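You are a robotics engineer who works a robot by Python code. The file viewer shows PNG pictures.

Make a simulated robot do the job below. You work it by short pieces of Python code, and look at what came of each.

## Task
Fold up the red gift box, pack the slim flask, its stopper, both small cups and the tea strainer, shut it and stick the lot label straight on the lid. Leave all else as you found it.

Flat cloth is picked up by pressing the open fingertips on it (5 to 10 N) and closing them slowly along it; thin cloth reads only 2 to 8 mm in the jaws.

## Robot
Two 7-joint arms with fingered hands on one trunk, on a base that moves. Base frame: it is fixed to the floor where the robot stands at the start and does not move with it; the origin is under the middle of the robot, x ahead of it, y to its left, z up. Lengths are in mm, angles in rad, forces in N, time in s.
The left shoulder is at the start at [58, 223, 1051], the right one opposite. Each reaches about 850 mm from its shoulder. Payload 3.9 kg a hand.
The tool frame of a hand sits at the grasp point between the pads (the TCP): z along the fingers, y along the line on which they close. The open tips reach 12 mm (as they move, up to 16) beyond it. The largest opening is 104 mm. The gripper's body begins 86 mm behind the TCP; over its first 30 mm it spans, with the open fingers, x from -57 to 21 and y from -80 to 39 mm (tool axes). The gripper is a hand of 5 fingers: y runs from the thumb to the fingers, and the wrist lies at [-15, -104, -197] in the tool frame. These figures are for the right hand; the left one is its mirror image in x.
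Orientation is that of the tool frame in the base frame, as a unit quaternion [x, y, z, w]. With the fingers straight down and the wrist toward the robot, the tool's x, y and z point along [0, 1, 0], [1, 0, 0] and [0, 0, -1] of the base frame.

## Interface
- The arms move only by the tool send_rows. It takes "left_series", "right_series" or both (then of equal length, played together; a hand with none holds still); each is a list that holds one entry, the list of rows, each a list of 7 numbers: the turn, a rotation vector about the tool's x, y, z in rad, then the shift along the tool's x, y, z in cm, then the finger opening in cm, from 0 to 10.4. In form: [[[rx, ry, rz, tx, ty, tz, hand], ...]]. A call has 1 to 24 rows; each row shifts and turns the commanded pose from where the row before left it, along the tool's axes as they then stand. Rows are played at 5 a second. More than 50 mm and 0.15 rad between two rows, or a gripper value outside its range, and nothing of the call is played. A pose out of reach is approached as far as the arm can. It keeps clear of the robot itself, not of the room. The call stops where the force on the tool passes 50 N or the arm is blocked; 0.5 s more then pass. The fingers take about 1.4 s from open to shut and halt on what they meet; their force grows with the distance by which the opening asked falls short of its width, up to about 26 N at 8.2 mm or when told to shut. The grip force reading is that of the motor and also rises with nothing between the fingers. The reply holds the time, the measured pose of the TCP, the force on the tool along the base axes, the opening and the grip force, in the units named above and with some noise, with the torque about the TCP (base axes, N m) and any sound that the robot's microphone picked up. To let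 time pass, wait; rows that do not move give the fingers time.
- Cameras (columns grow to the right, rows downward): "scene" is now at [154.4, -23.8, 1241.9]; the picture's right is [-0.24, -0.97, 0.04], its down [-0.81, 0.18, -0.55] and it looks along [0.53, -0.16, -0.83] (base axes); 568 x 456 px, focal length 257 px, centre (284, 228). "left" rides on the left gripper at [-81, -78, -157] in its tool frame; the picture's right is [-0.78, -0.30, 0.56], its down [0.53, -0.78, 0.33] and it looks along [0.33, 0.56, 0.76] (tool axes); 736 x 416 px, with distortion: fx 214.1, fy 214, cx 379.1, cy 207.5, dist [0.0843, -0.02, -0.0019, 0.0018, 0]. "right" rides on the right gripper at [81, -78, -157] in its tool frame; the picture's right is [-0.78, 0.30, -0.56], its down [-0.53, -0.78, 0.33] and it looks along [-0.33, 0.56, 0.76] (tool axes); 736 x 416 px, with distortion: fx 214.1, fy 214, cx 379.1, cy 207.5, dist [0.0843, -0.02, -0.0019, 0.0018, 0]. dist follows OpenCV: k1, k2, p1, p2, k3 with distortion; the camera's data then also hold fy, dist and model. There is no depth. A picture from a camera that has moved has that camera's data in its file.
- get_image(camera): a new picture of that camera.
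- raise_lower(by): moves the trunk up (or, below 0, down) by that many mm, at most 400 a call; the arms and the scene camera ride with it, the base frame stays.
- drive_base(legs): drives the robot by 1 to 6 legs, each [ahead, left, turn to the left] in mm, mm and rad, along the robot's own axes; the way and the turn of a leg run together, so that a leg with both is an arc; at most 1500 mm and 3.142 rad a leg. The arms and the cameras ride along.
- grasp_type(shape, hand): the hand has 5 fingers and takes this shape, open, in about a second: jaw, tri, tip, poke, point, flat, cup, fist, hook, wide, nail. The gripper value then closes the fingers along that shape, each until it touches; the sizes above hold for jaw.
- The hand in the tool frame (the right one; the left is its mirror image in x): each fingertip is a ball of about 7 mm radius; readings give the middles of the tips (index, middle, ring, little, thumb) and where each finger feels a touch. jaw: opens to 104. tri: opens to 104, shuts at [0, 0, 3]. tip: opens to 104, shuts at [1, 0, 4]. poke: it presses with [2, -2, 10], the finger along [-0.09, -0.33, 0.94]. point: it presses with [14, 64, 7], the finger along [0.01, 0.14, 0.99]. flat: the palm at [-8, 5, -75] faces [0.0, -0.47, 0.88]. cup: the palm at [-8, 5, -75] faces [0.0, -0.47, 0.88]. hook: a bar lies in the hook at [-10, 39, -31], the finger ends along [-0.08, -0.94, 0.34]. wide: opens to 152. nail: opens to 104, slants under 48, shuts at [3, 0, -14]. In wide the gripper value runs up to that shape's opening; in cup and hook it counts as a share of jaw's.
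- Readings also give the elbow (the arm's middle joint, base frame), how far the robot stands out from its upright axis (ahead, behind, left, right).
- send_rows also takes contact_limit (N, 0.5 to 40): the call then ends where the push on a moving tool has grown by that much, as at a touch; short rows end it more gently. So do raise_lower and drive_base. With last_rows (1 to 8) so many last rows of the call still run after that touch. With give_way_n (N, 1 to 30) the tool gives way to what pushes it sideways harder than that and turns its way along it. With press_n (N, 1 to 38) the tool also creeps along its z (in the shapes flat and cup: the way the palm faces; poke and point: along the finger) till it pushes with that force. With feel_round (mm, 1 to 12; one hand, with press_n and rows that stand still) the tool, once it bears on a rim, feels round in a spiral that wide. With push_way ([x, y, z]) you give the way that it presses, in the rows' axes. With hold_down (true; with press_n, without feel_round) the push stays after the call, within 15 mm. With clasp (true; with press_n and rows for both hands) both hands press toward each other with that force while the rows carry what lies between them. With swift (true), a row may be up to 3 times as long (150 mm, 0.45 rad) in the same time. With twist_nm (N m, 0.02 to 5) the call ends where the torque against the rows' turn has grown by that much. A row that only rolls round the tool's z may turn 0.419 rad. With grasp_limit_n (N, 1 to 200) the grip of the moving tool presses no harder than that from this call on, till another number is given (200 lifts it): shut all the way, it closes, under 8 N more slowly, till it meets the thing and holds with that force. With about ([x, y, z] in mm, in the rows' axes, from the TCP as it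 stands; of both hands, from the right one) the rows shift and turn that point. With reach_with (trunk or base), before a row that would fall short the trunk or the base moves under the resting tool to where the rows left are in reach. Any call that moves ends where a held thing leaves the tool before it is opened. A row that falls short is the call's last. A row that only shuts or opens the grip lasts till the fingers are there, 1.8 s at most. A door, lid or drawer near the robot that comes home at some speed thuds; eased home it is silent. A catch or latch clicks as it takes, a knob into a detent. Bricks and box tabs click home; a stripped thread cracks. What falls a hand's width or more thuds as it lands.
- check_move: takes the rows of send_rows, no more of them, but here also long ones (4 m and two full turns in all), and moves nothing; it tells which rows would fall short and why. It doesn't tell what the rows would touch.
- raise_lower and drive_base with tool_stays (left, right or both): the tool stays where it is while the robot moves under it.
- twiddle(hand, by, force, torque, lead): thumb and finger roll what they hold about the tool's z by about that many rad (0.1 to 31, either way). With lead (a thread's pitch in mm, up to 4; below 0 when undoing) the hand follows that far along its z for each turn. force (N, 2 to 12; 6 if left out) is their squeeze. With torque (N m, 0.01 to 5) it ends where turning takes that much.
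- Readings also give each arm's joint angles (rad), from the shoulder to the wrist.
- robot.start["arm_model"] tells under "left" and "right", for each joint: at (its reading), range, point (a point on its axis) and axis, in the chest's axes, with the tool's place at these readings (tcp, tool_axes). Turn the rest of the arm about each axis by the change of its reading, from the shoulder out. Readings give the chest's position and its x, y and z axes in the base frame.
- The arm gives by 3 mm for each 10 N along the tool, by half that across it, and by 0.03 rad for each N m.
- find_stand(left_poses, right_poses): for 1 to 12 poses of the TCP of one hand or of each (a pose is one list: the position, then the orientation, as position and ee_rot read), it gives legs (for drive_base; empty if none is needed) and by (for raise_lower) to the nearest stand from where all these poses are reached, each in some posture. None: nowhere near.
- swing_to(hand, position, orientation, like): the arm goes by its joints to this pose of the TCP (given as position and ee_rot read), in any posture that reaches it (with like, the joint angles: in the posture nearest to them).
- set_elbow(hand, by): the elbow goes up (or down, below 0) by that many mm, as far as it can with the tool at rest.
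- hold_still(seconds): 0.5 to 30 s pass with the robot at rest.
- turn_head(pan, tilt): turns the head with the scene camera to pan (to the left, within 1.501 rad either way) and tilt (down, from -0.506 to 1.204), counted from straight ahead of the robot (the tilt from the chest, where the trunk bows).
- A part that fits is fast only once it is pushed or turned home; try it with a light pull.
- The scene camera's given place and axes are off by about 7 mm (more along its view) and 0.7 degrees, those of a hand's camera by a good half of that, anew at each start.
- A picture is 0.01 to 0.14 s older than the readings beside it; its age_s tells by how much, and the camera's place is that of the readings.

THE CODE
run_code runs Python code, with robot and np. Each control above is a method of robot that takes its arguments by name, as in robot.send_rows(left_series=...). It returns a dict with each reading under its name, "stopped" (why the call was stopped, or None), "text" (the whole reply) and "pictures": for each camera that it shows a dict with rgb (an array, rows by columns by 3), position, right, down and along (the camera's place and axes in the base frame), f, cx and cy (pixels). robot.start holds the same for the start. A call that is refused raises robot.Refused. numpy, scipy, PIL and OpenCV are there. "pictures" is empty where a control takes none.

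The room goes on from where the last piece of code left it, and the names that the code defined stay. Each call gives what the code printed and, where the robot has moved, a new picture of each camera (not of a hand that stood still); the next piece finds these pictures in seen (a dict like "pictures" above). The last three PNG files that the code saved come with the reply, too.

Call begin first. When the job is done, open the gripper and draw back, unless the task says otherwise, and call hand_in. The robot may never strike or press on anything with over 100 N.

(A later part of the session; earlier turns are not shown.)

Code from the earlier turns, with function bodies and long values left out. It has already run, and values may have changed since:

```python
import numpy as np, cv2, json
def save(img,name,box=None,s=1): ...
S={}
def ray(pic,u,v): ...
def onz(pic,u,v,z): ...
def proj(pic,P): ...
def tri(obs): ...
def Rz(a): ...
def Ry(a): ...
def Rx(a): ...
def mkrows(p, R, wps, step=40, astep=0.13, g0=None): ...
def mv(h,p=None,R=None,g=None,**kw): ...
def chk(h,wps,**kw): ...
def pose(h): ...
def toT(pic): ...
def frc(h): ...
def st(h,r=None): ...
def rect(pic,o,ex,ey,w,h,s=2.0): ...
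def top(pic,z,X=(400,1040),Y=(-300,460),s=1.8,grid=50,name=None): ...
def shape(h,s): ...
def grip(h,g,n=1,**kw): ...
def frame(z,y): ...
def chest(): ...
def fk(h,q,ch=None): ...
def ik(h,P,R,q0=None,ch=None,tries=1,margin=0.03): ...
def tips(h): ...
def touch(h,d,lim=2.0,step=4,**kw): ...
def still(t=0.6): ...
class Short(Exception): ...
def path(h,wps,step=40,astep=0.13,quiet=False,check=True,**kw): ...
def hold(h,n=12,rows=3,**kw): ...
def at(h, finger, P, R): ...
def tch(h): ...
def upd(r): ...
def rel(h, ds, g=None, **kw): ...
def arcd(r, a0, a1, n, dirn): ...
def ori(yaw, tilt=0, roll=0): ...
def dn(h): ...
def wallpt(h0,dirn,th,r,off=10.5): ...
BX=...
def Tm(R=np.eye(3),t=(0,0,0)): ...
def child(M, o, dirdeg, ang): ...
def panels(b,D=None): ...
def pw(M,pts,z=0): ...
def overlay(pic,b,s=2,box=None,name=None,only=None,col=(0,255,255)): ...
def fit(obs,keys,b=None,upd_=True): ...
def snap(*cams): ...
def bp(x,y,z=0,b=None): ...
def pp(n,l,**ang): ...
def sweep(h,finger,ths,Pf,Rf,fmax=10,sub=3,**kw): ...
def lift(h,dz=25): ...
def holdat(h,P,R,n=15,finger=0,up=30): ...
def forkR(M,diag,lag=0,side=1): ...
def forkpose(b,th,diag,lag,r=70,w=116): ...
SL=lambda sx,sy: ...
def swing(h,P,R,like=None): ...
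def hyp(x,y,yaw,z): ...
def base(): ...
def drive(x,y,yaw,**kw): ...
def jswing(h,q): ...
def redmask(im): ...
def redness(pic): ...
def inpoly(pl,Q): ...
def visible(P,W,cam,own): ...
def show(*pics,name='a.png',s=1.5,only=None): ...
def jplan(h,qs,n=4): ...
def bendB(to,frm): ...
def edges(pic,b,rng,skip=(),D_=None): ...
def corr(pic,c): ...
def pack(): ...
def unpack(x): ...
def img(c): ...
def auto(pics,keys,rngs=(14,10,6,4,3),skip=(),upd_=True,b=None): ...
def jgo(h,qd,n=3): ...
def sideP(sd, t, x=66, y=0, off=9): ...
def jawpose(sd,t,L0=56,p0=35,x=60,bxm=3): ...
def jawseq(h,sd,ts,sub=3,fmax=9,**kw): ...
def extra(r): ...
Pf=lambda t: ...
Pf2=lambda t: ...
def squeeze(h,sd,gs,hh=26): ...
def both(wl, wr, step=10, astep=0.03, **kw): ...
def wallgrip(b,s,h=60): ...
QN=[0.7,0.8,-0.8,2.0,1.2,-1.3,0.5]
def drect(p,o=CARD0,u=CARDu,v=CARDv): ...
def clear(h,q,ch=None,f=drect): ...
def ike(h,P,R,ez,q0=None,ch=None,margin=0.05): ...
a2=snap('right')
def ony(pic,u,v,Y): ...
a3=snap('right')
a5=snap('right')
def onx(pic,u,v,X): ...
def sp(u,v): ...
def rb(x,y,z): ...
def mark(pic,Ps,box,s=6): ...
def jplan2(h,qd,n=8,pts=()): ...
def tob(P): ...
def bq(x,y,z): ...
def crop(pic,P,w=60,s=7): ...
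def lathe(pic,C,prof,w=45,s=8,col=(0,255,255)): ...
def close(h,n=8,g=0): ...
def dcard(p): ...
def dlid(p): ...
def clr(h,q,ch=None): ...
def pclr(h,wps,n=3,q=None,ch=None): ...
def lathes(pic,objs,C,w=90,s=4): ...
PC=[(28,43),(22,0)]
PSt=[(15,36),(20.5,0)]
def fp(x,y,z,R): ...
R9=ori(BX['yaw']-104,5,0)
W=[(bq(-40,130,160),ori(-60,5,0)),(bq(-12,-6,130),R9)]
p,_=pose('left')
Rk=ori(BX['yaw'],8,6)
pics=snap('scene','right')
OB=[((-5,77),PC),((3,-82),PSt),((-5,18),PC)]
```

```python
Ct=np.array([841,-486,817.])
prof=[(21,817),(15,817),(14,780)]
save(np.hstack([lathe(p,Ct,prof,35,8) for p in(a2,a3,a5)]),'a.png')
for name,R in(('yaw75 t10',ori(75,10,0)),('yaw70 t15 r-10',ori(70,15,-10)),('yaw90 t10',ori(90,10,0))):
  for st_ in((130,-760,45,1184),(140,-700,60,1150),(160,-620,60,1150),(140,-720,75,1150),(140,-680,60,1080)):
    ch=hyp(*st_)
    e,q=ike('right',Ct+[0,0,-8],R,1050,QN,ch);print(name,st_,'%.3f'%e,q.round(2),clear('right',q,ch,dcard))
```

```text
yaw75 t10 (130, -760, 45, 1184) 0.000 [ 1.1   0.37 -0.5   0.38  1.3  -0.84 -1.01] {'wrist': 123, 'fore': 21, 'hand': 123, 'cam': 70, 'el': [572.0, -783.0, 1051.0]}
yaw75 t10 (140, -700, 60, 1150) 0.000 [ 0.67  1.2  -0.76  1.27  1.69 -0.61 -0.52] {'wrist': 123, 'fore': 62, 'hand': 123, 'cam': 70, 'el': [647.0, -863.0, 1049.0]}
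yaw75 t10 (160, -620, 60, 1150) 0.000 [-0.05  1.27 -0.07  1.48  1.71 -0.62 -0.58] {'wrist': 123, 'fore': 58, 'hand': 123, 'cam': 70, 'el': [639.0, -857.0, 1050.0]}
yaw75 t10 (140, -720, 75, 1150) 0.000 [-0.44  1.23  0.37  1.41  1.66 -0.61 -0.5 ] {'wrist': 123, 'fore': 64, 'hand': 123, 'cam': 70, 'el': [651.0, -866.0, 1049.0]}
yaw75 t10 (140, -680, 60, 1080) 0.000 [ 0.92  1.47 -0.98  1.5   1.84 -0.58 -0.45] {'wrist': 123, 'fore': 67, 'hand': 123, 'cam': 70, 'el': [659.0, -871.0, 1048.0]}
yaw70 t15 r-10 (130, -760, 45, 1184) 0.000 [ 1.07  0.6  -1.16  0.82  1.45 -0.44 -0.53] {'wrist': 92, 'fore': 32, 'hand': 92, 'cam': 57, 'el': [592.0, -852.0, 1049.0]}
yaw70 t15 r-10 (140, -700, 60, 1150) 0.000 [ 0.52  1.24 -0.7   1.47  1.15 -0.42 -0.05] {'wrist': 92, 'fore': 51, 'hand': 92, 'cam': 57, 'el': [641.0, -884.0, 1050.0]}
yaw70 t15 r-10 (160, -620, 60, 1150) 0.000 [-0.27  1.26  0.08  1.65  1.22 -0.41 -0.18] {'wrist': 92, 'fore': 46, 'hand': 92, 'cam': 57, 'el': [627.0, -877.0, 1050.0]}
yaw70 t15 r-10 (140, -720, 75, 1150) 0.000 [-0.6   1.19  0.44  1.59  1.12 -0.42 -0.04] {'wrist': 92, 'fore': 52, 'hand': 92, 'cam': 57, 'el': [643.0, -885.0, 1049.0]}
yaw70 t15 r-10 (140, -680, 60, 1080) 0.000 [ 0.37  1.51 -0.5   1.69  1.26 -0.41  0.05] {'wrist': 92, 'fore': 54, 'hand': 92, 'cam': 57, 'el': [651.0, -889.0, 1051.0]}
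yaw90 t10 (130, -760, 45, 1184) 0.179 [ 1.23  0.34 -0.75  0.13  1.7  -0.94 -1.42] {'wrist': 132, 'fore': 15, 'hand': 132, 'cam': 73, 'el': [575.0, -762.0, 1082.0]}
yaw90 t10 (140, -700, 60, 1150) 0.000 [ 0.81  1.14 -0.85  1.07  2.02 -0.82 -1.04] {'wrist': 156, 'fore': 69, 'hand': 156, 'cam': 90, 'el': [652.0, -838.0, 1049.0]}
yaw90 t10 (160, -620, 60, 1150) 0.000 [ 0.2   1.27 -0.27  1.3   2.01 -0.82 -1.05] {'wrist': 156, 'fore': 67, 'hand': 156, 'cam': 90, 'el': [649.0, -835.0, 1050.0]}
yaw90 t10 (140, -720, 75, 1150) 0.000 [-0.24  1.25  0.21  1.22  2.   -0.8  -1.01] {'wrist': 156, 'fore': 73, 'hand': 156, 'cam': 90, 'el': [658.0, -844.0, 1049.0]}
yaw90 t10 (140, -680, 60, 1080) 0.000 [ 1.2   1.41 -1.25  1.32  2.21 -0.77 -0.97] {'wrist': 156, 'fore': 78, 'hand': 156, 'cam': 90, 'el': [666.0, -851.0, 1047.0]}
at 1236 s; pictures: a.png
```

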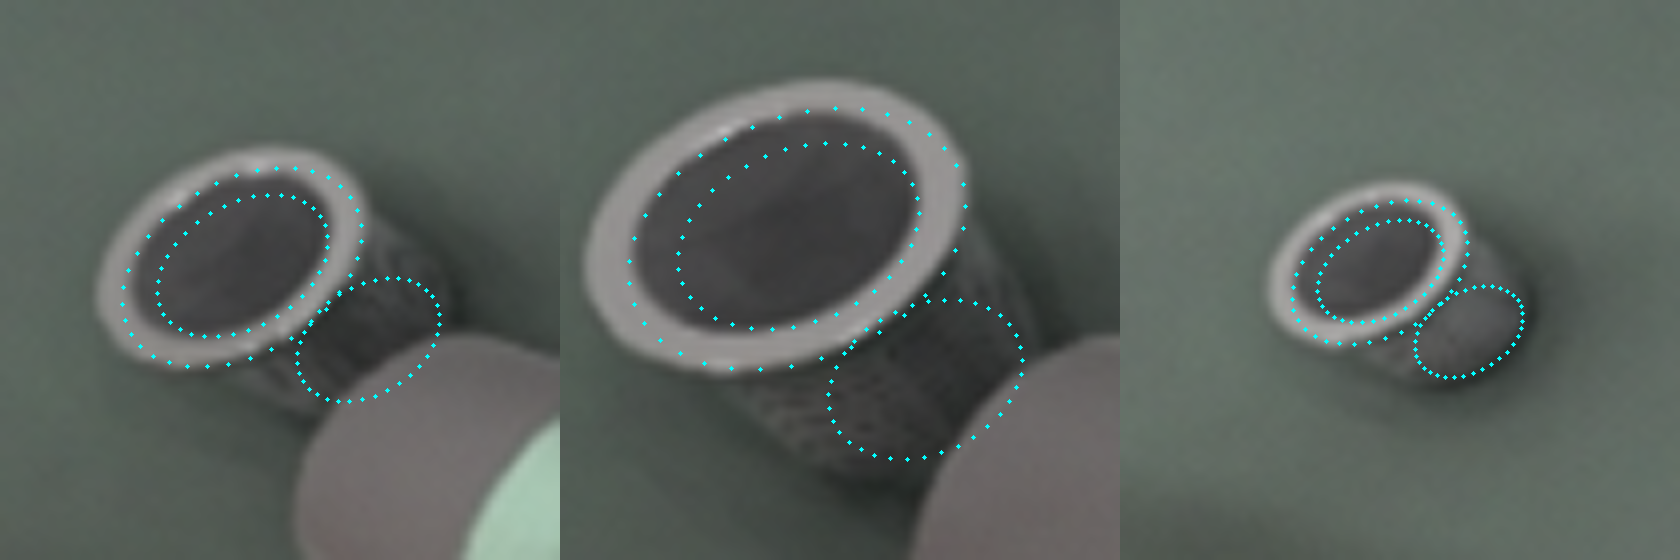

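```python
Ct=np.array([841,-485,811.])
def dcard2(p):
    d=dcard(p)
    for Y in(-594,-341):   # props: triangles in planes of constant Y
        tri_=np.array([[560,783],[742,783],[686,985]],np.float32)
        e=-cv2.pointPolygonTest(tri_,(float(p[0]),float(p[2])),True);d=min(d,np.hypot(max(e,0),p[1]-Y))
    return d
res=[]
for st_ in((135,-760,60,1150),(135,-760,80,1150),(135,-760,80,1260),(135,-780,70,1220),(160,-680,75,1260),(130,-830,80,1150),(200,-600,60,1260)):
  ch=hyp(*st_)
  for yaw,tilt,roll in((90,5,0),(105,10,0),(90,10,10),(75,0,10),(60,0,10)):
    R=ori(yaw,tilt,roll)
    for ez in(1000,1100,1200):
        e,q=ike('right',Ct,R,ez,QN,ch)
        if e<0.01:
            c=clear('right',q,ch,dcard2);res.append((min(c['fore']-48,c['cam']-32,c['wrist']-65),st_,(yaw,tilt,roll),q.round(2).tolist(),c))
res.sort(key=lambda a:-a[0])
for r_ in res[:14]: print(r_)
```

```text
(45, (200, -600, 60, 1260), (75, 0, 10), [0.97, 1.28, -1.67, 1.2, 2.57, -0.46, -1.05], {'wrist': 156, 'fore': 93, 'hand': 156, 'cam': 84, 'el': [708.0, -776.0, 1195.0]})
(42, (200, -600, 60, 1260), (105, 10, 0), [0.8, 1.21, -1.47, 0.99, 2.81, -0.8, -1.83], {'wrist': 188, 'fore': 90, 'hand': 170, 'cam': 92, 'el': [704.0, -767.0, 1170.0]})
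(39, (160, -680, 75, 1260), (75, 0, 10), [0.57, 1.37, -1.31, 1.05, 2.76, -0.5, -1.15], {'wrist': 156, 'fore': 87, 'hand': 156, 'cam': 84, 'el': [695.0, -763.0, 1195.0]})
(39, (200, -600, 60, 1260), (90, 10, 10), [0.7, 1.22, -1.35, 1.01, 2.81, -0.73, -1.55], {'wrist': 186, 'fore': 87, 'hand': 173, 'cam': 91, 'el': [700.0, -776.0, 1165.0]})
(35, (200, -600, 60, 1260), (90, 5, 0), [0.92, 1.29, -1.64, 1.22, 2.73, -0.45, -1.52], {'wrist': 152, 'fore': 89, 'hand': 152, 'cam': 67, 'el': [707.0, -782.0, 1195.0]})
(33, (160, -680, 75, 1260), (90, 5, 0), [0.35, 1.38, -1.05, 1.08, 2.81, -0.51, -1.55], {'wrist': 152, 'fore': 81, 'hand': 152, 'cam': 67, 'el': [692.0, -775.0, 1190.0]})
(31, (200, -600, 60, 1260), (60, 0, 10), [0.84, 1.33, -1.53, 1.35, 2.05, -0.25, -0.37], {'wrist': 127, 'fore': 79, 'hand': 127, 'cam': 73, 'el': [704.0, -795.0, 1197.0]})
(27, (160, -680, 75, 1260), (105, 10, 0), [0.37, 1.26, -0.97, 0.81, 2.81, -0.88, -1.82], {'wrist': 188, 'fore': 75, 'hand': 170, 'cam': 92, 'el': [685.0, -756.0, 1158.0]})
(27, (160, -680, 75, 1260), (60, 0, 10), [0.21, 1.41, -0.91, 1.22, 2.31, -0.27, -0.55], {'wrist': 127, 'fore': 75, 'hand': 127, 'cam': 73, 'el': [692.0, -786.0, 1197.0]})
(26, (135, -760, 80, 1150), (90, 10, 10), [0.12, 1.44, -0.46, 0.97, 2.63, -0.83, -1.23], {'wrist': 186, 'fore': 74, 'hand': 173, 'cam': 91, 'el': [679.0, -809.0, 1099.0]})
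(26, (135, -760, 80, 1150), (90, 10, 10), [0.53, 1.49, -1.0, 0.97, 2.81, -0.8, -1.32], {'wrist': 185, 'fore': 74, 'hand': 173, 'cam': 91, 'el': [682.0, -801.0, 1116.0]})
(26, (160, -680, 75, 1260), (90, 10, 10), [0.26, 1.26, -0.83, 0.84, 2.81, -0.8, -1.54], {'wrist': 186, 'fore': 74, 'hand': 173, 'cam': 91, 'el': [683.0, -767.0, 1154.0]})
(25, (135, -760, 80, 1150), (90, 10, 10), [0.05, 1.08, 0.35, 0.97, 1.74, -1.16, -0.96], {'wrist': 186, 'fore': 73, 'hand': 173, 'cam': 91, 'el': [647.0, -807.0, 1000.0]})
(23, (135, -760, 80, 1260), (75, 0, 10), [0.77, 1.25, -1.5, 0.75, 2.81, -0.61, -1.13], {'wrist': 156, 'fore': 71, 'hand': 156, 'cam': 84, 'el': [669.0, -757.0, 1175.0]})
at 1236 s; pictures: none, as the robot has not moved
```

```python
res=[]
for st_ in((200,-600,60,1260),(220,-560,60,1260),(220,-560,45,1260),(230,-500,50,1260),(200,-600,45,1260),(220,-560,75,1260)):
  ch=hyp(*st_)
  for yaw,tilt,roll in((75,0,10),(70,5,12),(60,-5,10),(80,5,8)):
    R=ori(yaw,tilt,roll)
    for ez in(1120,1200,1260):
        e,q=ike('right',Ct,R,ez,[0.97,1.28,-1.67,1.2,2.57,-0.46,-1.05],ch,0.12)
        if e<0.01:
            c=clear('right',q,ch,dcard2);res.append((min(c['fore']-48,c['cam']-32,c['wrist']-65),st_,(yaw,tilt,roll),q.round(2).tolist(),c))
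res.sort(key=lambda a:-a[0])
for r_ in res[:12]: print(r_)
```

```text
(52, (220, -560, 60, 1260), (75, 0, 10), [1.03, 1.38, -1.83, 1.34, 2.74, -0.39, -1.21], {'wrist': 156, 'fore': 105, 'hand': 156, 'cam': 84, 'el': [724.0, -764.0, 1216.0]})
(50, (200, -600, 60, 1260), (75, 0, 10), [1.13, 1.26, -1.91, 1.2, 2.74, -0.43, -1.16], {'wrist': 156, 'fore': 98, 'hand': 156, 'cam': 84, 'el': [713.0, -767.0, 1206.0]})
(50, (220, -560, 60, 1260), (75, 0, 10), [0.66, 1.38, -1.37, 1.34, 2.5, -0.42, -1.05], {'wrist': 156, 'fore': 98, 'hand': 156, 'cam': 84, 'el': [717.0, -776.0, 1201.0]})
(50, (230, -500, 50, 1260), (75, 0, 10), [1.21, 1.27, -2.0, 1.3, 2.74, -0.45, -1.26], {'wrist': 156, 'fore': 98, 'hand': 156, 'cam': 84, 'el': [707.0, -753.0, 1213.0]})
(47, (200, -600, 60, 1260), (75, 0, 10), [1.03, 1.27, -1.77, 1.2, 2.63, -0.45, -1.09], {'wrist': 156, 'fore': 95, 'hand': 156, 'cam': 84, 'el': [710.0, -772.0, 1200.0]})
(46, (220, -560, 60, 1260), (80, 5, 8), [0.55, 1.39, -1.28, 1.33, 2.74, -0.43, -1.38], {'wrist': 157, 'fore': 94, 'hand': 157, 'cam': 79, 'el': [714.0, -782.0, 1198.0]})
(46, (220, -560, 60, 1260), (80, 5, 8), [0.55, 1.39, -1.28, 1.33, 2.74, -0.43, -1.38], {'wrist': 157, 'fore': 94, 'hand': 157, 'cam': 79, 'el': [714.0, -782.0, 1198.0]})
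(45, (200, -600, 60, 1260), (60, -5, 10), [1.51, 1.21, -2.42, 1.31, 2.74, -0.21, -0.8], {'wrist': 135, 'fore': 101, 'hand': 135, 'cam': 77, 'el': [720.0, -744.0, 1239.0]})
(45, (220, -560, 60, 1260), (60, -5, 10), [1.54, 1.34, -2.45, 1.44, 2.61, -0.17, -0.76], {'wrist': 135, 'fore': 106, 'hand': 135, 'cam': 77, 'el': [732.0, -745.0, 1244.0]})
(45, (220, -560, 45, 1260), (60, -5, 10), [1.5, 0.93, -2.4, 1.23, 2.74, -0.26, -0.8], {'wrist': 135, 'fore': 95, 'hand': 135, 'cam': 77, 'el': [707.0, -744.0, 1232.0]})
(45, (230, -500, 50, 1260), (60, -5, 10), [1.54, 1.22, -2.45, 1.41, 2.73, -0.22, -0.93], {'wrist': 135, 'fore': 100, 'hand': 135, 'cam': 77, 'el': [717.0, -735.0, 1243.0]})
(45, (220, -560, 75, 1260), (60, -5, 10), [1.54, 1.76, -2.45, 1.55, 2.54, -0.16, -0.81], {'wrist': 135, 'fore': 107, 'hand': 135, 'cam': 77, 'el': [735.0, -741.0, 1248.0]})
at 1236 s; pictures: none, as the robot has not moved
```

```python
path('right',[(rb(430,-200,1060),ori(0,15))],step=30)
shape('right','tri');grip('right',7.0)
r=upd(robot.raise_lower(by=80));print(r['stopped'],chest()[0])
drive(20,-570,0);st('right')
drive(60,-570,60);st('right');st('left')
drive(212,-570,60);st('right');print(S['stands out'])
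upd(robot.turn_head(pan=-0.9,tilt=0.8))
Rt=ori(70,0,10)
e,qt=ike('right',Ct,Rt,1210,[0.66,1.38,-1.37,1.34,2.5,-0.42,-1.05],None,0.12);print(e,qt.round(2),clear('right',qt,None,dcard2))
q=qt
for dz in(50,100,150,200,250,300):
    e,q=ike('right',Ct+[0,0,dz],Rt,1210+dz*0.35,q,None,0.12);print(dz,'%.3f'%e,q.round(2),clear('right',q,None,dcard2))
qtop=q;print(S['right_joint angles']);jplan2('right',qtop,6)
```

```text
right p [ 441.7  -30.9 1060.2] z [ 0.26  0.   -0.97] y [ 0.97 -0.    0.26] F [0.1 0.2 0.9] gap 0.1 gf 0.0 stop None t 1237.7
None [ -18.588  171.364 1264.9  ]
base [  20.  -562.4    0.2] None
right p [ 451.7 -763.6 1140.7] z [ 0.25  0.   -0.97] y [0.97 0.   0.25] F [-0.  -0.5  0.6] gap 69.3 gf 0.1 stop None t 1246.0
base [  60.4 -576.5   59.6] None
right p [ 450.  -300.1 1138.7] z [ 0.13  0.22 -0.97] y [0.49 0.84 0.26] F [-0.4  0.4 -0.3] gap 69.3 gf 0.0 stop None t 1249.2
left p [ -23.5  -57.9 1080.1] z [ 0.17  0.2  -0.97] y [0.62 0.74 0.26] F [ 0.2 -0.7 -0.6] gap 63.5 gf 0.2 stop None t 1249.2
base [ 210.8 -566.3   60.2] None
right p [ 599.  -288.6 1139.9] z [ 0.13  0.22 -0.97] y [0.48 0.84 0.26] F [-0.3  0.   0.5] gap 69.3 gf 0.1 stop None t 1251.3
[493.0, 311.0, 599.0, 535.0]
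8.105378363830914e-06 [ 0.79  1.37 -1.55  1.31  2.59 -0.36 -1.04] {'wrist': 146, 'fore': 94, 'hand': 146, 'cam': 80, 'el': [709.0, -770.0, 1209.0]}
50 0.000 [ 0.61  1.47 -1.23  1.44  2.28 -0.42 -0.74] {'wrist': 141, 'fore': 114, 'hand': 141, 'cam': 57, 'el': [702.0, -796.0, 1230.0]}
100 0.000 [ 0.54  1.56 -1.07  1.54  2.17 -0.49 -0.59] {'wrist': 154, 'fore': 142, 'hand': 149, 'cam': 67, 'el': [697.0, -811.0, 1256.0]}
150 0.000 [ 1.19  1.63 -1.58  1.61  2.05 -0.61 -0.45] {'wrist': 179, 'fore': 171, 'hand': 156, 'cam': 104, 'el': [688.0, -828.0, 1268.0]}
200 0.000 [ 1.09  1.68 -1.35  1.65  2.   -0.73 -0.36] {'wrist': 214, 'fore': 204, 'hand': 169, 'cam': 149, 'el': [681.0, -839.0, 1279.0]}
250 0.000 [ 0.89  1.73 -1.04  1.67  2.02 -0.83 -0.31] {'wrist': 253, 'fore': 239, 'hand': 193, 'cam': 196, 'el': [677.0, -844.0, 1297.0]}
300 0.000 [ 0.73  1.77 -0.77  1.67  2.05 -0.93 -0.27] {'wrist': 296, 'fore': 274, 'hand': 227, 'cam': 244, 'el': [674.0, -845.0, 1315.0]}
[0.922, 0.843, -0.651, 2.374, 0.661, -1.742, 0.979]
[ 596. -287. 1141.] z [ 0.13  0.22 -0.97] el [ 704. -617. 1143.] wr [ 534. -426. 1305.] []
[ 630. -314. 1096.] z [ 0.09  0.01 -1.  ] el [ 715. -662. 1161.] wr [ 587. -419. 1289.] []
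[ 663. -349. 1067.] z [ 0.01 -0.13 -0.99] el [ 719. -707. 1184.] wr [ 646. -427. 1276.] []
[ 697. -385. 1054.] z [-0.09 -0.19 -0.98] el [ 716. -748. 1212.] wr [ 705. -450. 1267.] []
[ 735. -418. 1057.] z [-0.17 -0.17 -0.97] el [ 708. -786. 1243.] wr [ 762. -488. 1267.] []
[ 783. -450. 1076.] z [-0.21 -0.08 -0.98] el [ 694. -818. 1278.] wr [ 812. -539. 1279.] []
[ 841. -485. 1111.] z [-0.16  0.06 -0.98] el [ 674. -845. 1315.] wr [ 851. -600. 1303.] []
at 1253 s; pictures: scene, right, left
```

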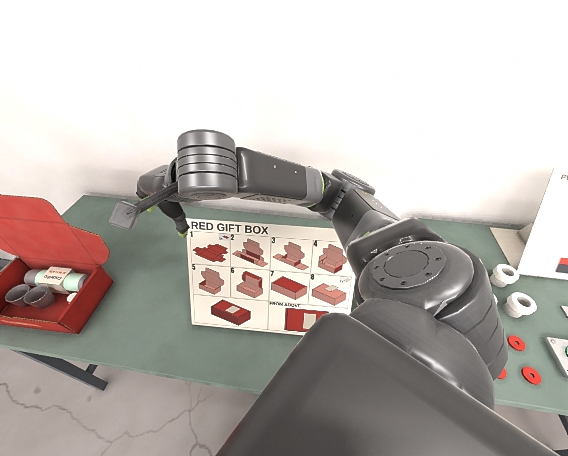

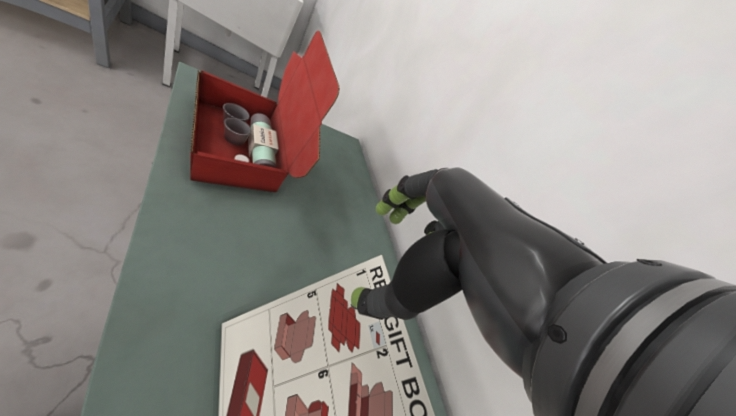

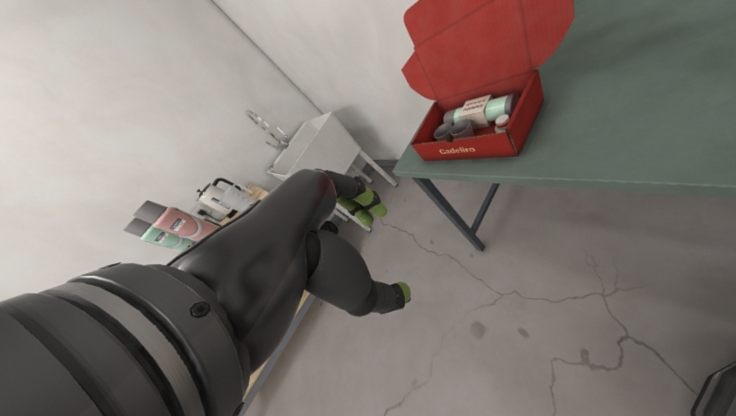

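```python
def cl(h='right'):
    q=np.array(S[h+'_joint angles']);print('   ',q.round(2),clear(h,q,None,dcard2))
r=upd(robot.set_elbow(hand='right',by=50));cl()
for w in((np.array([780,-360,1130.]),ori(65,5,5)),(np.array([870,-470,1080.]),Rt),(np.array([868,-485,980.]),Rt)):
    path('right',[w],step=25);cl()
f1=snap('right')
```

```text
[ 1.1   0.96 -0.87  2.37  0.73 -1.63  1.11] {'wrist': 313, 'fore': 145, 'hand': 223, 'cam': 329, 'el': [722.0, -633.0, 1187.0]}
right p [ 779.5 -357.1 1130.3] z [-0.04  0.12 -0.99] y [0.43 0.9  0.09] F [ 0.6  0.9 -0.7] gap 69.3 gf 0.0 stop None t 1256.6
    [ 0.92  1.41 -0.69  1.91  1.35 -1.1   0.42] {'wrist': 277, 'fore': 215, 'hand': 201, 'cam': 246, 'el': [715.0, -773.0, 1241.0]}
right p [ 869.5 -472.2 1081. ] z [-0.17  0.06 -0.98] y [ 0.34  0.94 -0.01] F [ 0.1 -0.4  0.6] gap 69.4 gf 0.1 stop None t 1258.5
    [ 0.76  1.63 -0.79  1.54  1.97 -0.97 -0.3 ] {'wrist': 287, 'fore': 248, 'hand': 228, 'cam': 225, 'el': [693.0, -824.0, 1282.0]}
right p [ 867.8 -485.   979.3] z [-0.16  0.06 -0.99] y [ 0.34  0.94 -0.  ] F [ 0.4 -0.2  0.3] gap 69.4 gf 0.0 stop None t 1260.7
    [ 0.63  1.61 -0.97  1.52  2.1  -0.68 -0.5 ] {'wrist': 213, 'fore': 195, 'hand': 185, 'cam': 135, 'el': [696.0, -820.0, 1274.0]}
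at 1261 s; pictures: scene, right
```

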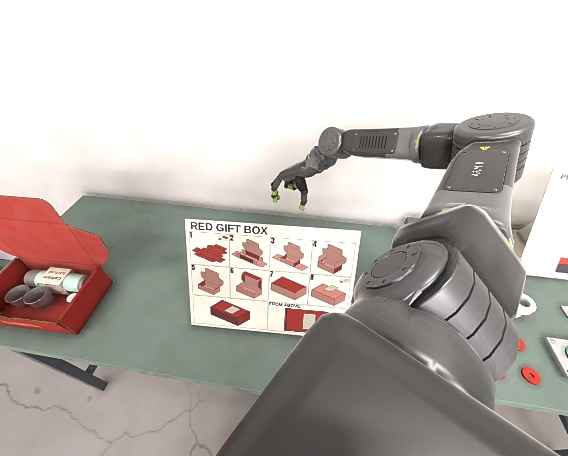

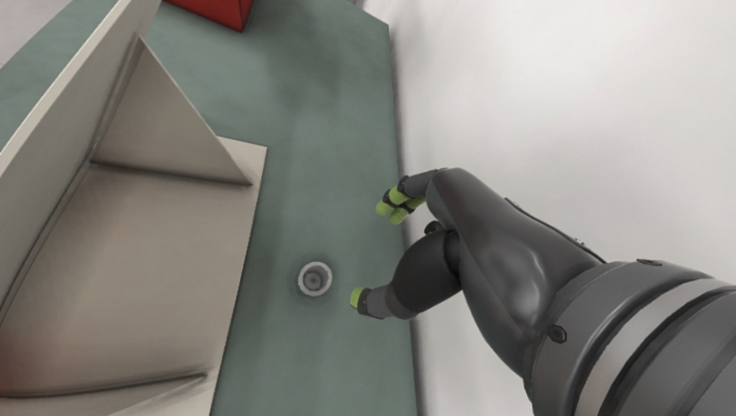

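```python
print(onz(f1,315,279,820))
for w in((np.array([866,-485,900.]),Rt),(np.array([862,-485,850.]),Rt)):
    path('right',[w],step=15,contact_limit=3);cl()
f2=snap('right');prof=[(23.5,820),(17.5,820),(16,780)]
save(np.hstack([lathe(f1,Ct,prof,35,10),lathe(f2,Ct,prof,50,7)]),'a.png')
```

```text
[ 838.881 -487.991  820.   ]
right p [ 867.9 -485.   899.4] z [-0.16  0.06 -0.98] y [0.34 0.94 0.  ] F [ 0.5 -0.3 -0.8] gap 69.4 gf 0.1 stop None t 1264.5
    [ 0.54  1.5  -1.03  1.41  2.2  -0.55 -0.66] {'wrist': 175, 'fore': 146, 'hand': 173, 'cam': 86, 'el': [704.0, -802.0, 1239.0]}
right p [ 861.6 -484.6  848.8] z [-0.16  0.06 -0.98] y [0.34 0.94 0.  ] F [-0.4 -0.1  0.8] gap 69.4 gf 0.0 stop None t 1267.1
    [ 0.47  1.41 -1.04  1.33  2.25 -0.49 -0.77] {'wrist': 161, 'fore': 115, 'hand': 161, 'cam': 78, 'el': [705.0, -790.0, 1211.0]}
at 1267 s; pictures: scene, right, a.png
```

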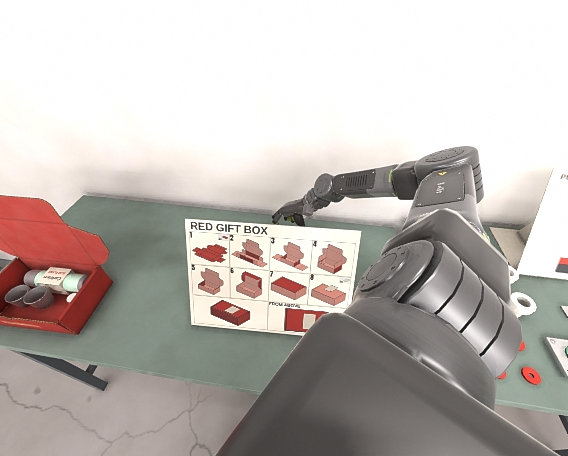

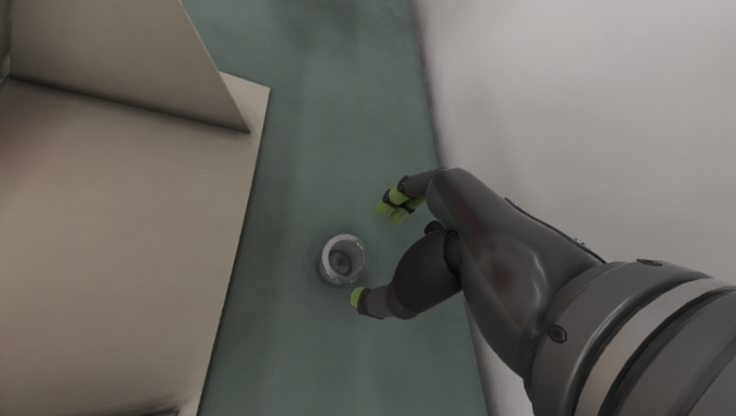

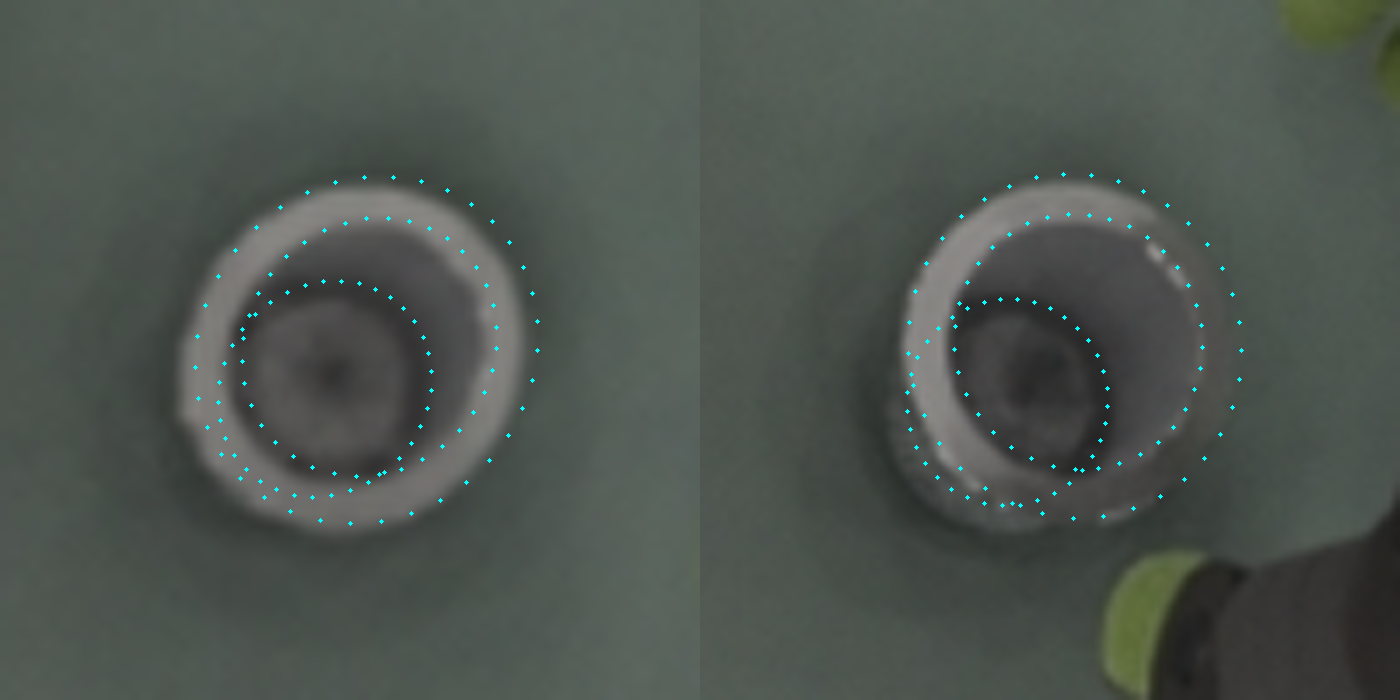

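```python
Rt=ori(70,-4,9);Ct=np.array([839.5,-486.5,811.])+2.5*Rt[:,1]*[1,1,0]
path('right',[(Ct+[2,0,27],Rt)],step=8,contact_limit=2.5);cl()
path('right',[(Ct,Rt)],step=5,contact_limit=2.5,quiet=True);path('right',[(Ct,Rt)]);cl()
f3=snap('right')
close('right',7);still(1.0);st('right');Pgt=pose('right')[0]
rel('right',[(1,0,5),(2,0,5),(5,0,6),(6,0,8),(8,0,8)]);still(0.5);st('right');print(tch('right'));cl()
f4=snap('right');save(np.hstack([f3['rgb'][170:340,300:470],f4['rgb'][170:340,300:470]]),'a.png',s=4)
```

```text
right p [ 842.  -483.7  839.2] z [-0.17 -0.01 -0.99] y [ 0.33  0.94 -0.06] F [ 0.1 -0.6  0. ] gap 69.4 gf 0.1 stop None t 1268.5
    [ 0.56  1.4  -1.16  1.39  2.07 -0.47 -0.58] {'wrist': 143, 'fore': 106, 'hand': 143, 'cam': 64, 'el': [706.0, -785.0, 1212.0]}
right p [ 837.6 -484.1  812.5] z [-0.17 -0.02 -0.99] y [ 0.33  0.94 -0.07] F [-0.  -1.2  0.4] gap 69.4 gf 0.1 stop None t 1270.9
    [ 0.52  1.35 -1.16  1.34  2.09 -0.44 -0.62] {'wrist': 143, 'fore': 91, 'hand': 143, 'cam': 75, 'el': [706.0, -778.0, 1196.0]}
right p [ 837.7 -484.   812.6] z [-0.17 -0.02 -0.99] y [ 0.33  0.94 -0.07] F [-0.1 -0.9  0.1] gap 30.9 gf 6.0 stop None t 1273.8
[[5.4, 15.8, 0.3], [-8.0, 17.3, 3.0], None, None, [0.2, -20.7, -1.4]]
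right p [ 837.7 -483.9  812.5] z [-0.17 -0.02 -0.99] y [ 0.33  0.94 -0.07] F [-0.4  0.1  1. ] gap 31.8 gf 6.4 stop None t 1274.8
right p [ 861.5 -484.3  843. ] z [-0.17 -0.02 -0.99] y [ 0.33  0.94 -0.07] F [ 0.2  0.4 -0.2] gap 30.8 gf 7.0 stop None t 1277.6
[[5.5, 15.2, 1.5], [-6.5, 16.8, 3.4], None, None, [-1.4, -21.3, -0.6]]
    [ 0.56  1.38 -1.12  1.31  2.09 -0.54 -0.63] {'wrist': 162, 'fore': 114, 'hand': 162, 'cam': 80, 'el': [707.0, -780.0, 1206.0]}
at 1278 s; pictures: scene, right, a.png
```

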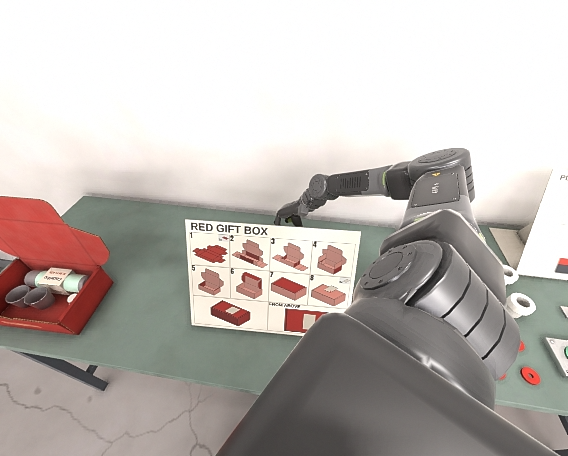

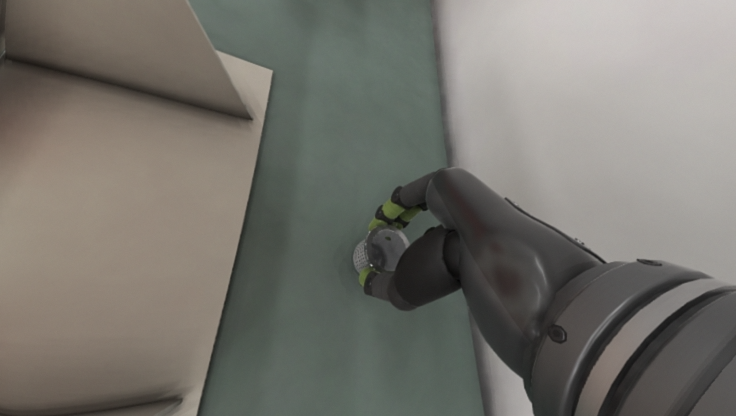

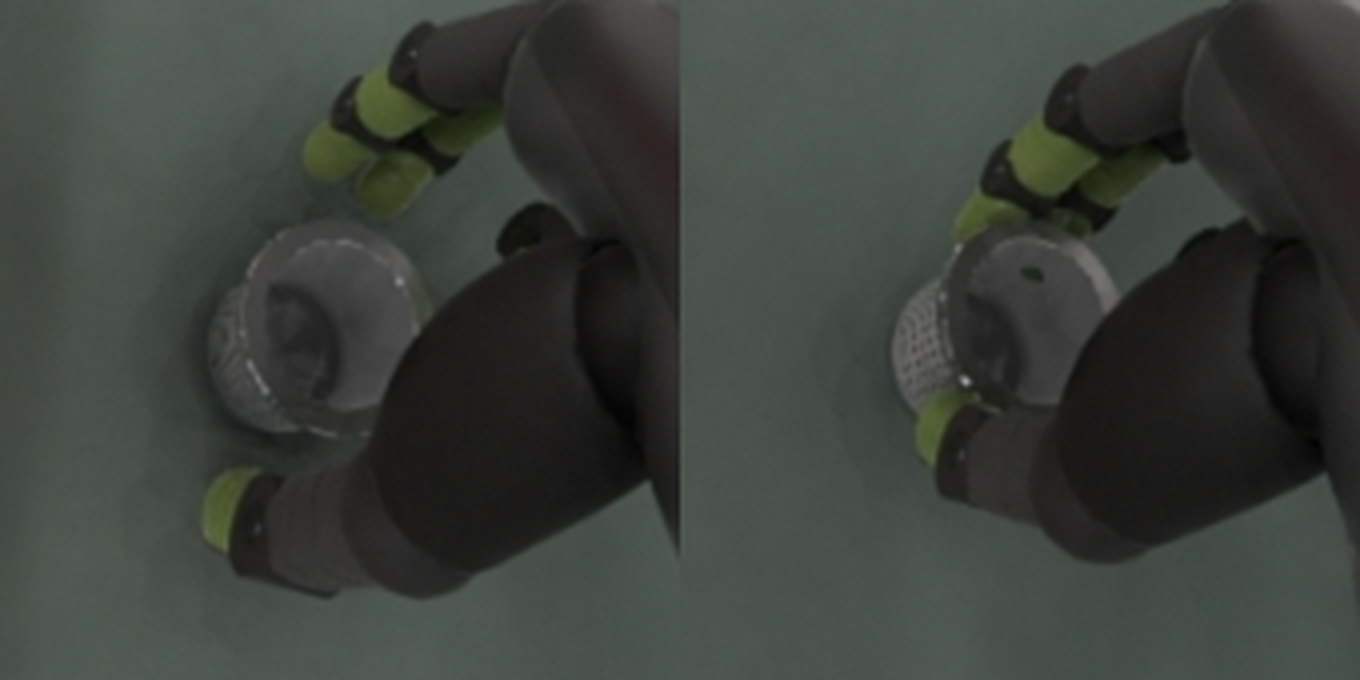

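```python
for w in((np.array([868,-485,900.]),Rt),(np.array([868,-480,1020.]),Rt),(np.array([860,-460,1130.]),Rt),(np.array([720,-300,1140.]),ori(60,-4,9))):
    path('right',[w],step=25,quiet=True);cl()
st('right')
drive(40,-570,60);st('right');cl()
upd(robot.turn_head(pan=0,tilt=0.8))
```

```text
> right_touch: [[6.2, 14.4, 0.5], [-8.3, 17.4, 4.4], -, -, [-1.3, -21.4, -0.9]]
    [ 0.62  1.48 -1.07  1.4   2.06 -0.62 -0.55] {'wrist': 179, 'fore': 149, 'hand': 176, 'cam': 89, 'el': [706.0, -796.0, 1235.0]}
   > right_touch: [[6.1, 14.7, 0.7], [-8.1, 17.4, 4.3], -, -, [-1.3, -21.7, -0.7]]
    [ 0.75  1.6  -0.92  1.53  1.94 -0.88 -0.34] {'wrist': 247, 'fore': 220, 'hand': 198, 'cam': 174, 'el': [697.0, -818.0, 1274.0]}
   > right_touch: [[6.1, 14.5, 0.6], [-8.1, 17.2, 3.8], -, -, [-1.1, -19.8, -0.7]]
    [ 0.91  1.55 -0.71  1.54  1.79 -1.23 -0.16] {'wrist': 329, 'fore': 252, 'hand': 254, 'cam': 271, 'el': [703.0, -805.0, 1269.0]}
   > right_touch: [[5.6, 14.9, 0.6], [-8.6, 16.8, 4.3], -, -, [-0.6, -20.3, -0.5]]
    [ 1.23  1.12 -0.87  1.84  1.29 -1.43  0.68] {'wrist': 300, 'fore': 183, 'hand': 201, 'cam': 282, 'el': [732.0, -677.0, 1224.0]}
right p [ 719.  -297.7 1140.4] z [-0.17  0.02 -0.99] y [ 0.49  0.87 -0.07] F [0.  0.5 0. ] gap 31.0 gf 7.0 stop None t 1284.4
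base [  37.7 -566.3   59.8] None
right p [ 548.3 -302.7 1141.3] z [-0.17  0.02 -0.99] y [ 0.49  0.87 -0.07] F [ 0.7 -0.3  0.3] gap 31.0 gf 7.1 stop None t 1286.4
    [ 1.23  1.12 -0.87  1.84  1.29 -1.43  0.68] {'wrist': 344, 'fore': 238, 'hand': 243, 'cam': 365, 'el': [558.0, -681.0, 1223.0]}
at 1288 s; pictures: scene, right, left
```

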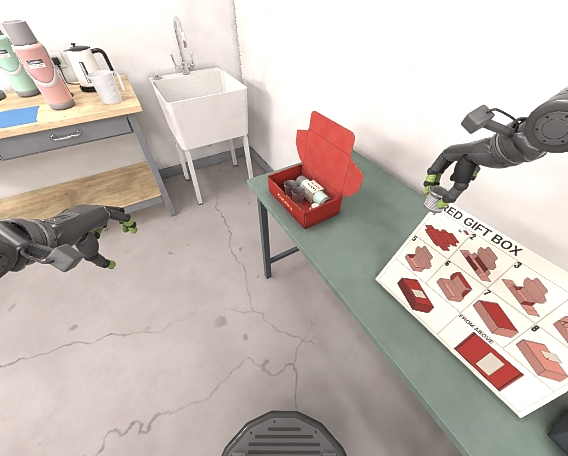

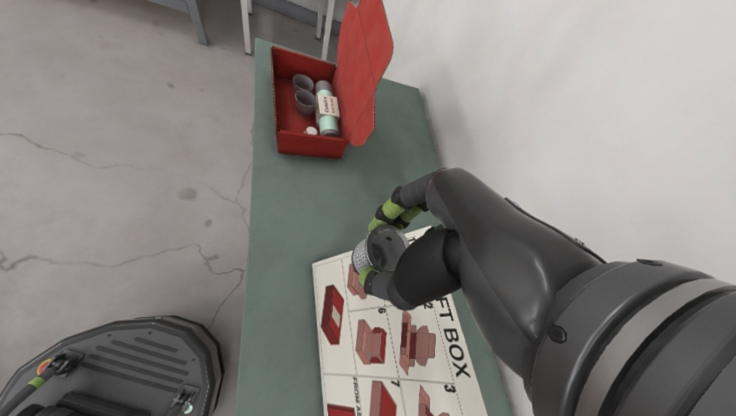

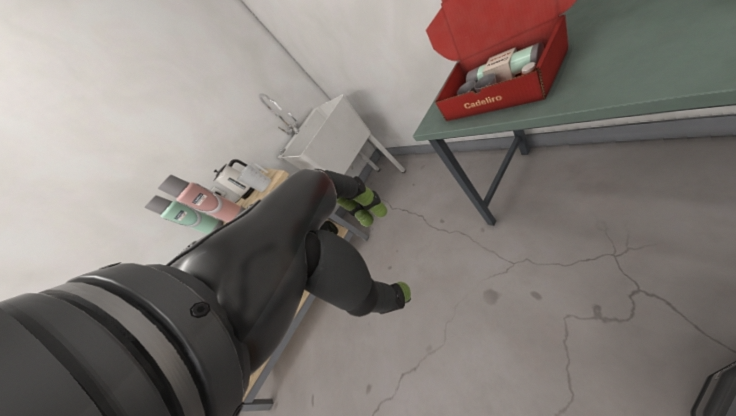

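```python
path('right',[(rb(440,-260,1130),ori(60,-4,9))],step=25,quiet=True);cl()
drive(10,-570,0);drive(10,170,0);st('right')
upd(robot.turn_head(pan=0,tilt=0.9))
r=upd(robot.raise_lower(by=-80))
Rq=ori(BX['yaw'],-4,9)
path('right',[(np.array([440,60,1000.]),Rq)],step=25);print(S['right_joint angles'])
path('left',[(np.array([440,330,960.]),ori(-30,15))],step=30)
g1=snap('scene','left','right')
p,R=pose('right')
def lathe3(pic,p,R,c,ax,prof,w=35,s=10):
    # c: top centre in tool frame; ax: up axis in tool frame
    C=p+R@np.array(c,float);a=R@np.array(ax,float);a/=np.linalg.norm(a);e1=np.cross(a,[1,0,0.]);e1/=np.linalg.norm(e1);e2=np.cross(a,e1)
    u,v=np.atleast_2d(proj(pic,np.array([C-a*20])))[0];u0,v0=int(u-w),int(v-w)
    im=np.pad(pic['rgb'],((200,200),(200,200),(0,0)))[v0+200:v0+200+2*w,u0+200:u0+200+2*w]
    im=cv2.resize(np.ascontiguousarray(im),None,fx=s,fy=s,interpolation=cv2.INTER_CUBIC)
    t=np.linspace(0,2*np.pi,31)[:,None]
    for r,d in prof:
        for x,y in proj(pic,C-a*d+r*(np.cos(t)*e1+np.sin(t)*e2)): cv2.circle(im,(int((x+.5-u0)*s),int((y+.5-v0)*s)),2,(0,255,255),-1)
    return im
up=Rq.T@[0,0,1.];print(up)
prof3=[(23.5,0),(18,40)]
save(np.hstack([lathe3(g1[0],p,R,[0,-2.5,0]+up*7.5,up,prof3,20,15),lathe3(g1[1],p,R,[0,-2.5,0]+up*7.5,up,prof3,50,6),lathe3(g1[2],p,R,[0,-2.5,0]+up*7.5,up,prof3,50,6)]),'a.png')
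```

```text
> right_touch: [[5.7, 15.5, 1.0], [-7.7, 16.6, 4.5], -, -, [-0.7, -21.2, -1.2]]
    [ 1.19  1.13 -0.88  2.08  1.24 -1.46  0.89] {'wrist': 370, 'fore': 235, 'hand': 278, 'cam': 403, 'el': [558.0, -686.0, 1220.0]}
base [  13.7 -571.2   -0.2] None
base [ 11.2 171.6   0.3] None
right p [ 447.8  -85.2 1129.4] z [-0.07  0.16 -0.99] y [ 1.    0.01 -0.07] F [ 0.1 -0.7 -0.8] gap 28.5 gf 6.9 stop None t 1296.7
   > right_touch: [[6.2, 15.2, 0.8], [-8.0, 16.4, 4.2], -, -, [-0.7, -20.0, -0.2]]
right p [440.2  58.9 999.9] z [-0.08  0.16 -0.98] y [ 1.    0.05 -0.07] F [-0.6 -0.5  0. ] gap 29.6 gf 7.2 stop None t 1301.9
[1.045, 0.679, -0.843, 2.173, 0.883, -1.719, 1.131]
   > right_touch: [[5.2, 15.0, 1.4], [-7.0, 17.2, 4.0], -, -, [-0.5, -19.9, 0.0]]
left p [439.  329.4 962.2] z [ 0.22 -0.13 -0.97] y [ 0.84 -0.48  0.26] F [-0.7 -0.4  0. ] gap 63.5 gf 0.0 stop None t 1304.6
[ 0.156 -0.069 -0.985]
at 1305 s; pictures: scene, right, left, a.png
```

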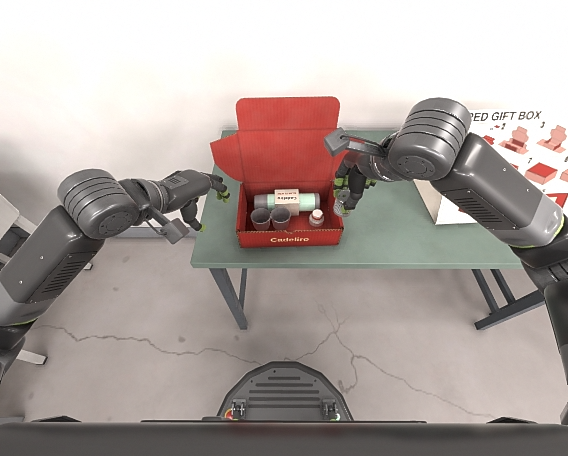

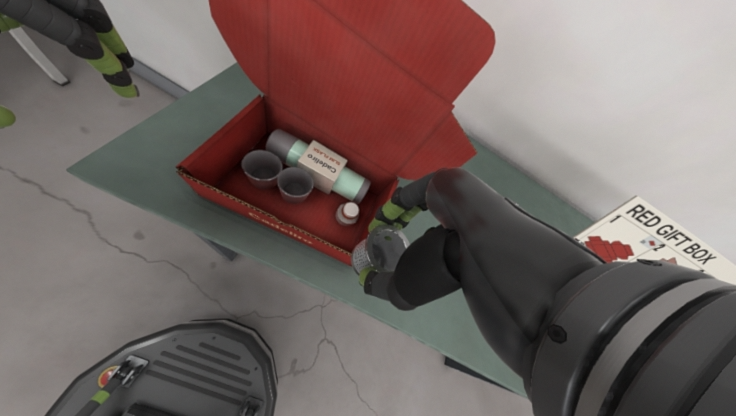

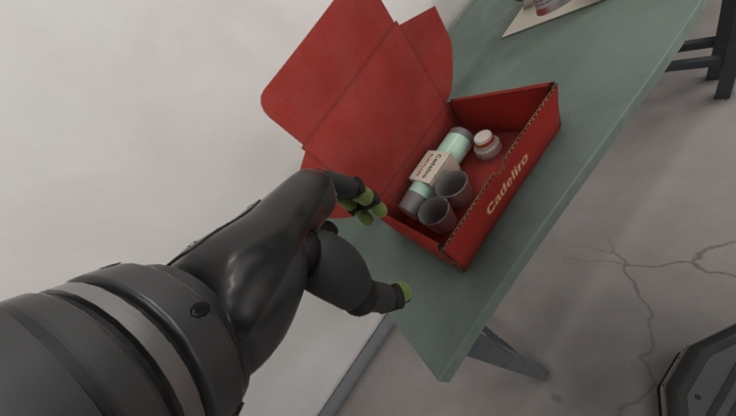

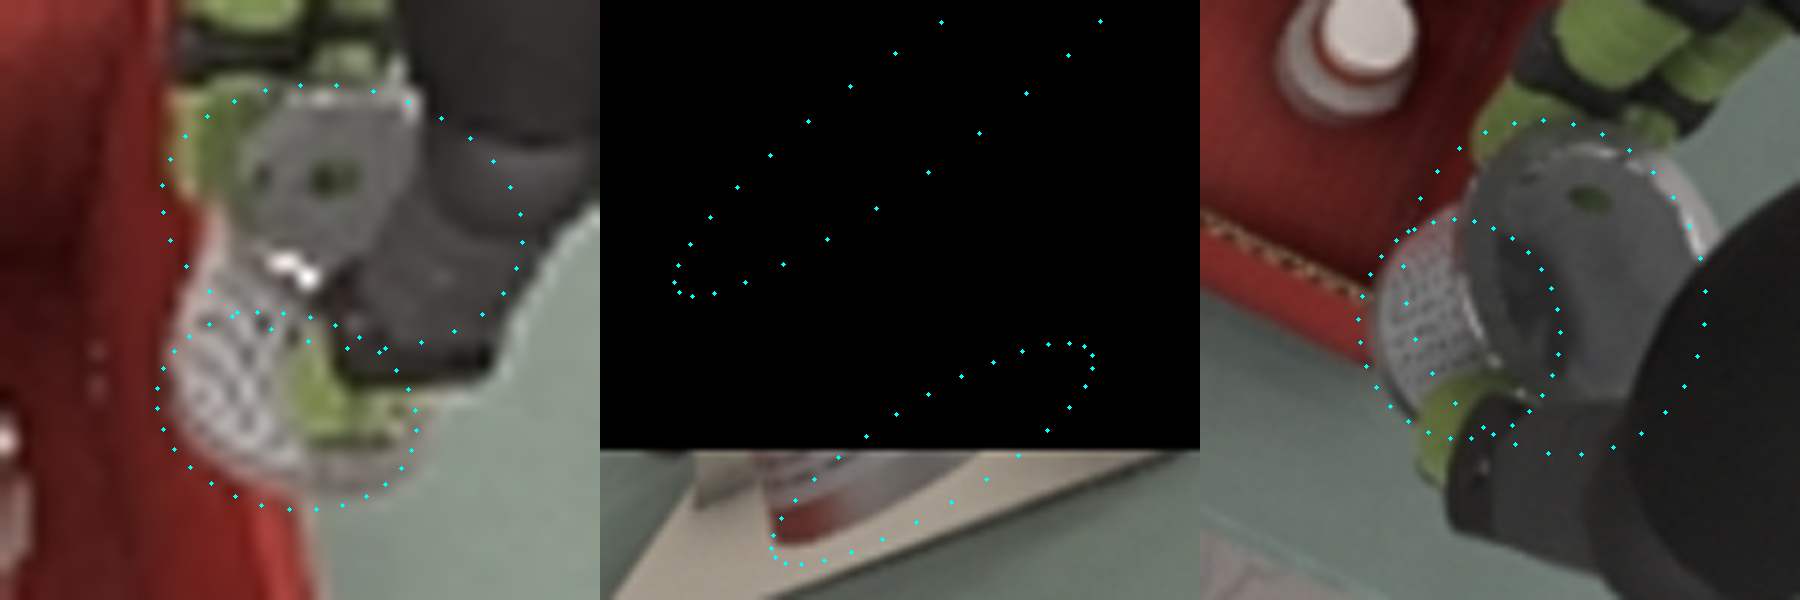

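```python
up=np.array([-0.01,-0.05,-1]);c=[-3,-1.5,-9]
prof3=[(23.5,0),(17.5,0),(18,40)]
save(np.hstack([lathe3(g1[0],p,R,c,up,prof3,20,15),lathe3(g1[2],p,R,c,up,prof3,50,6),lathe3(f3,Pgt,Rt,Rt.T@(np.array([839.5,-486.5,820])-Pgt),Rt.T@[0,0,1.],prof3,50,6)]),'a.png')
```

```text
at 1305 s; pictures: a.png
```

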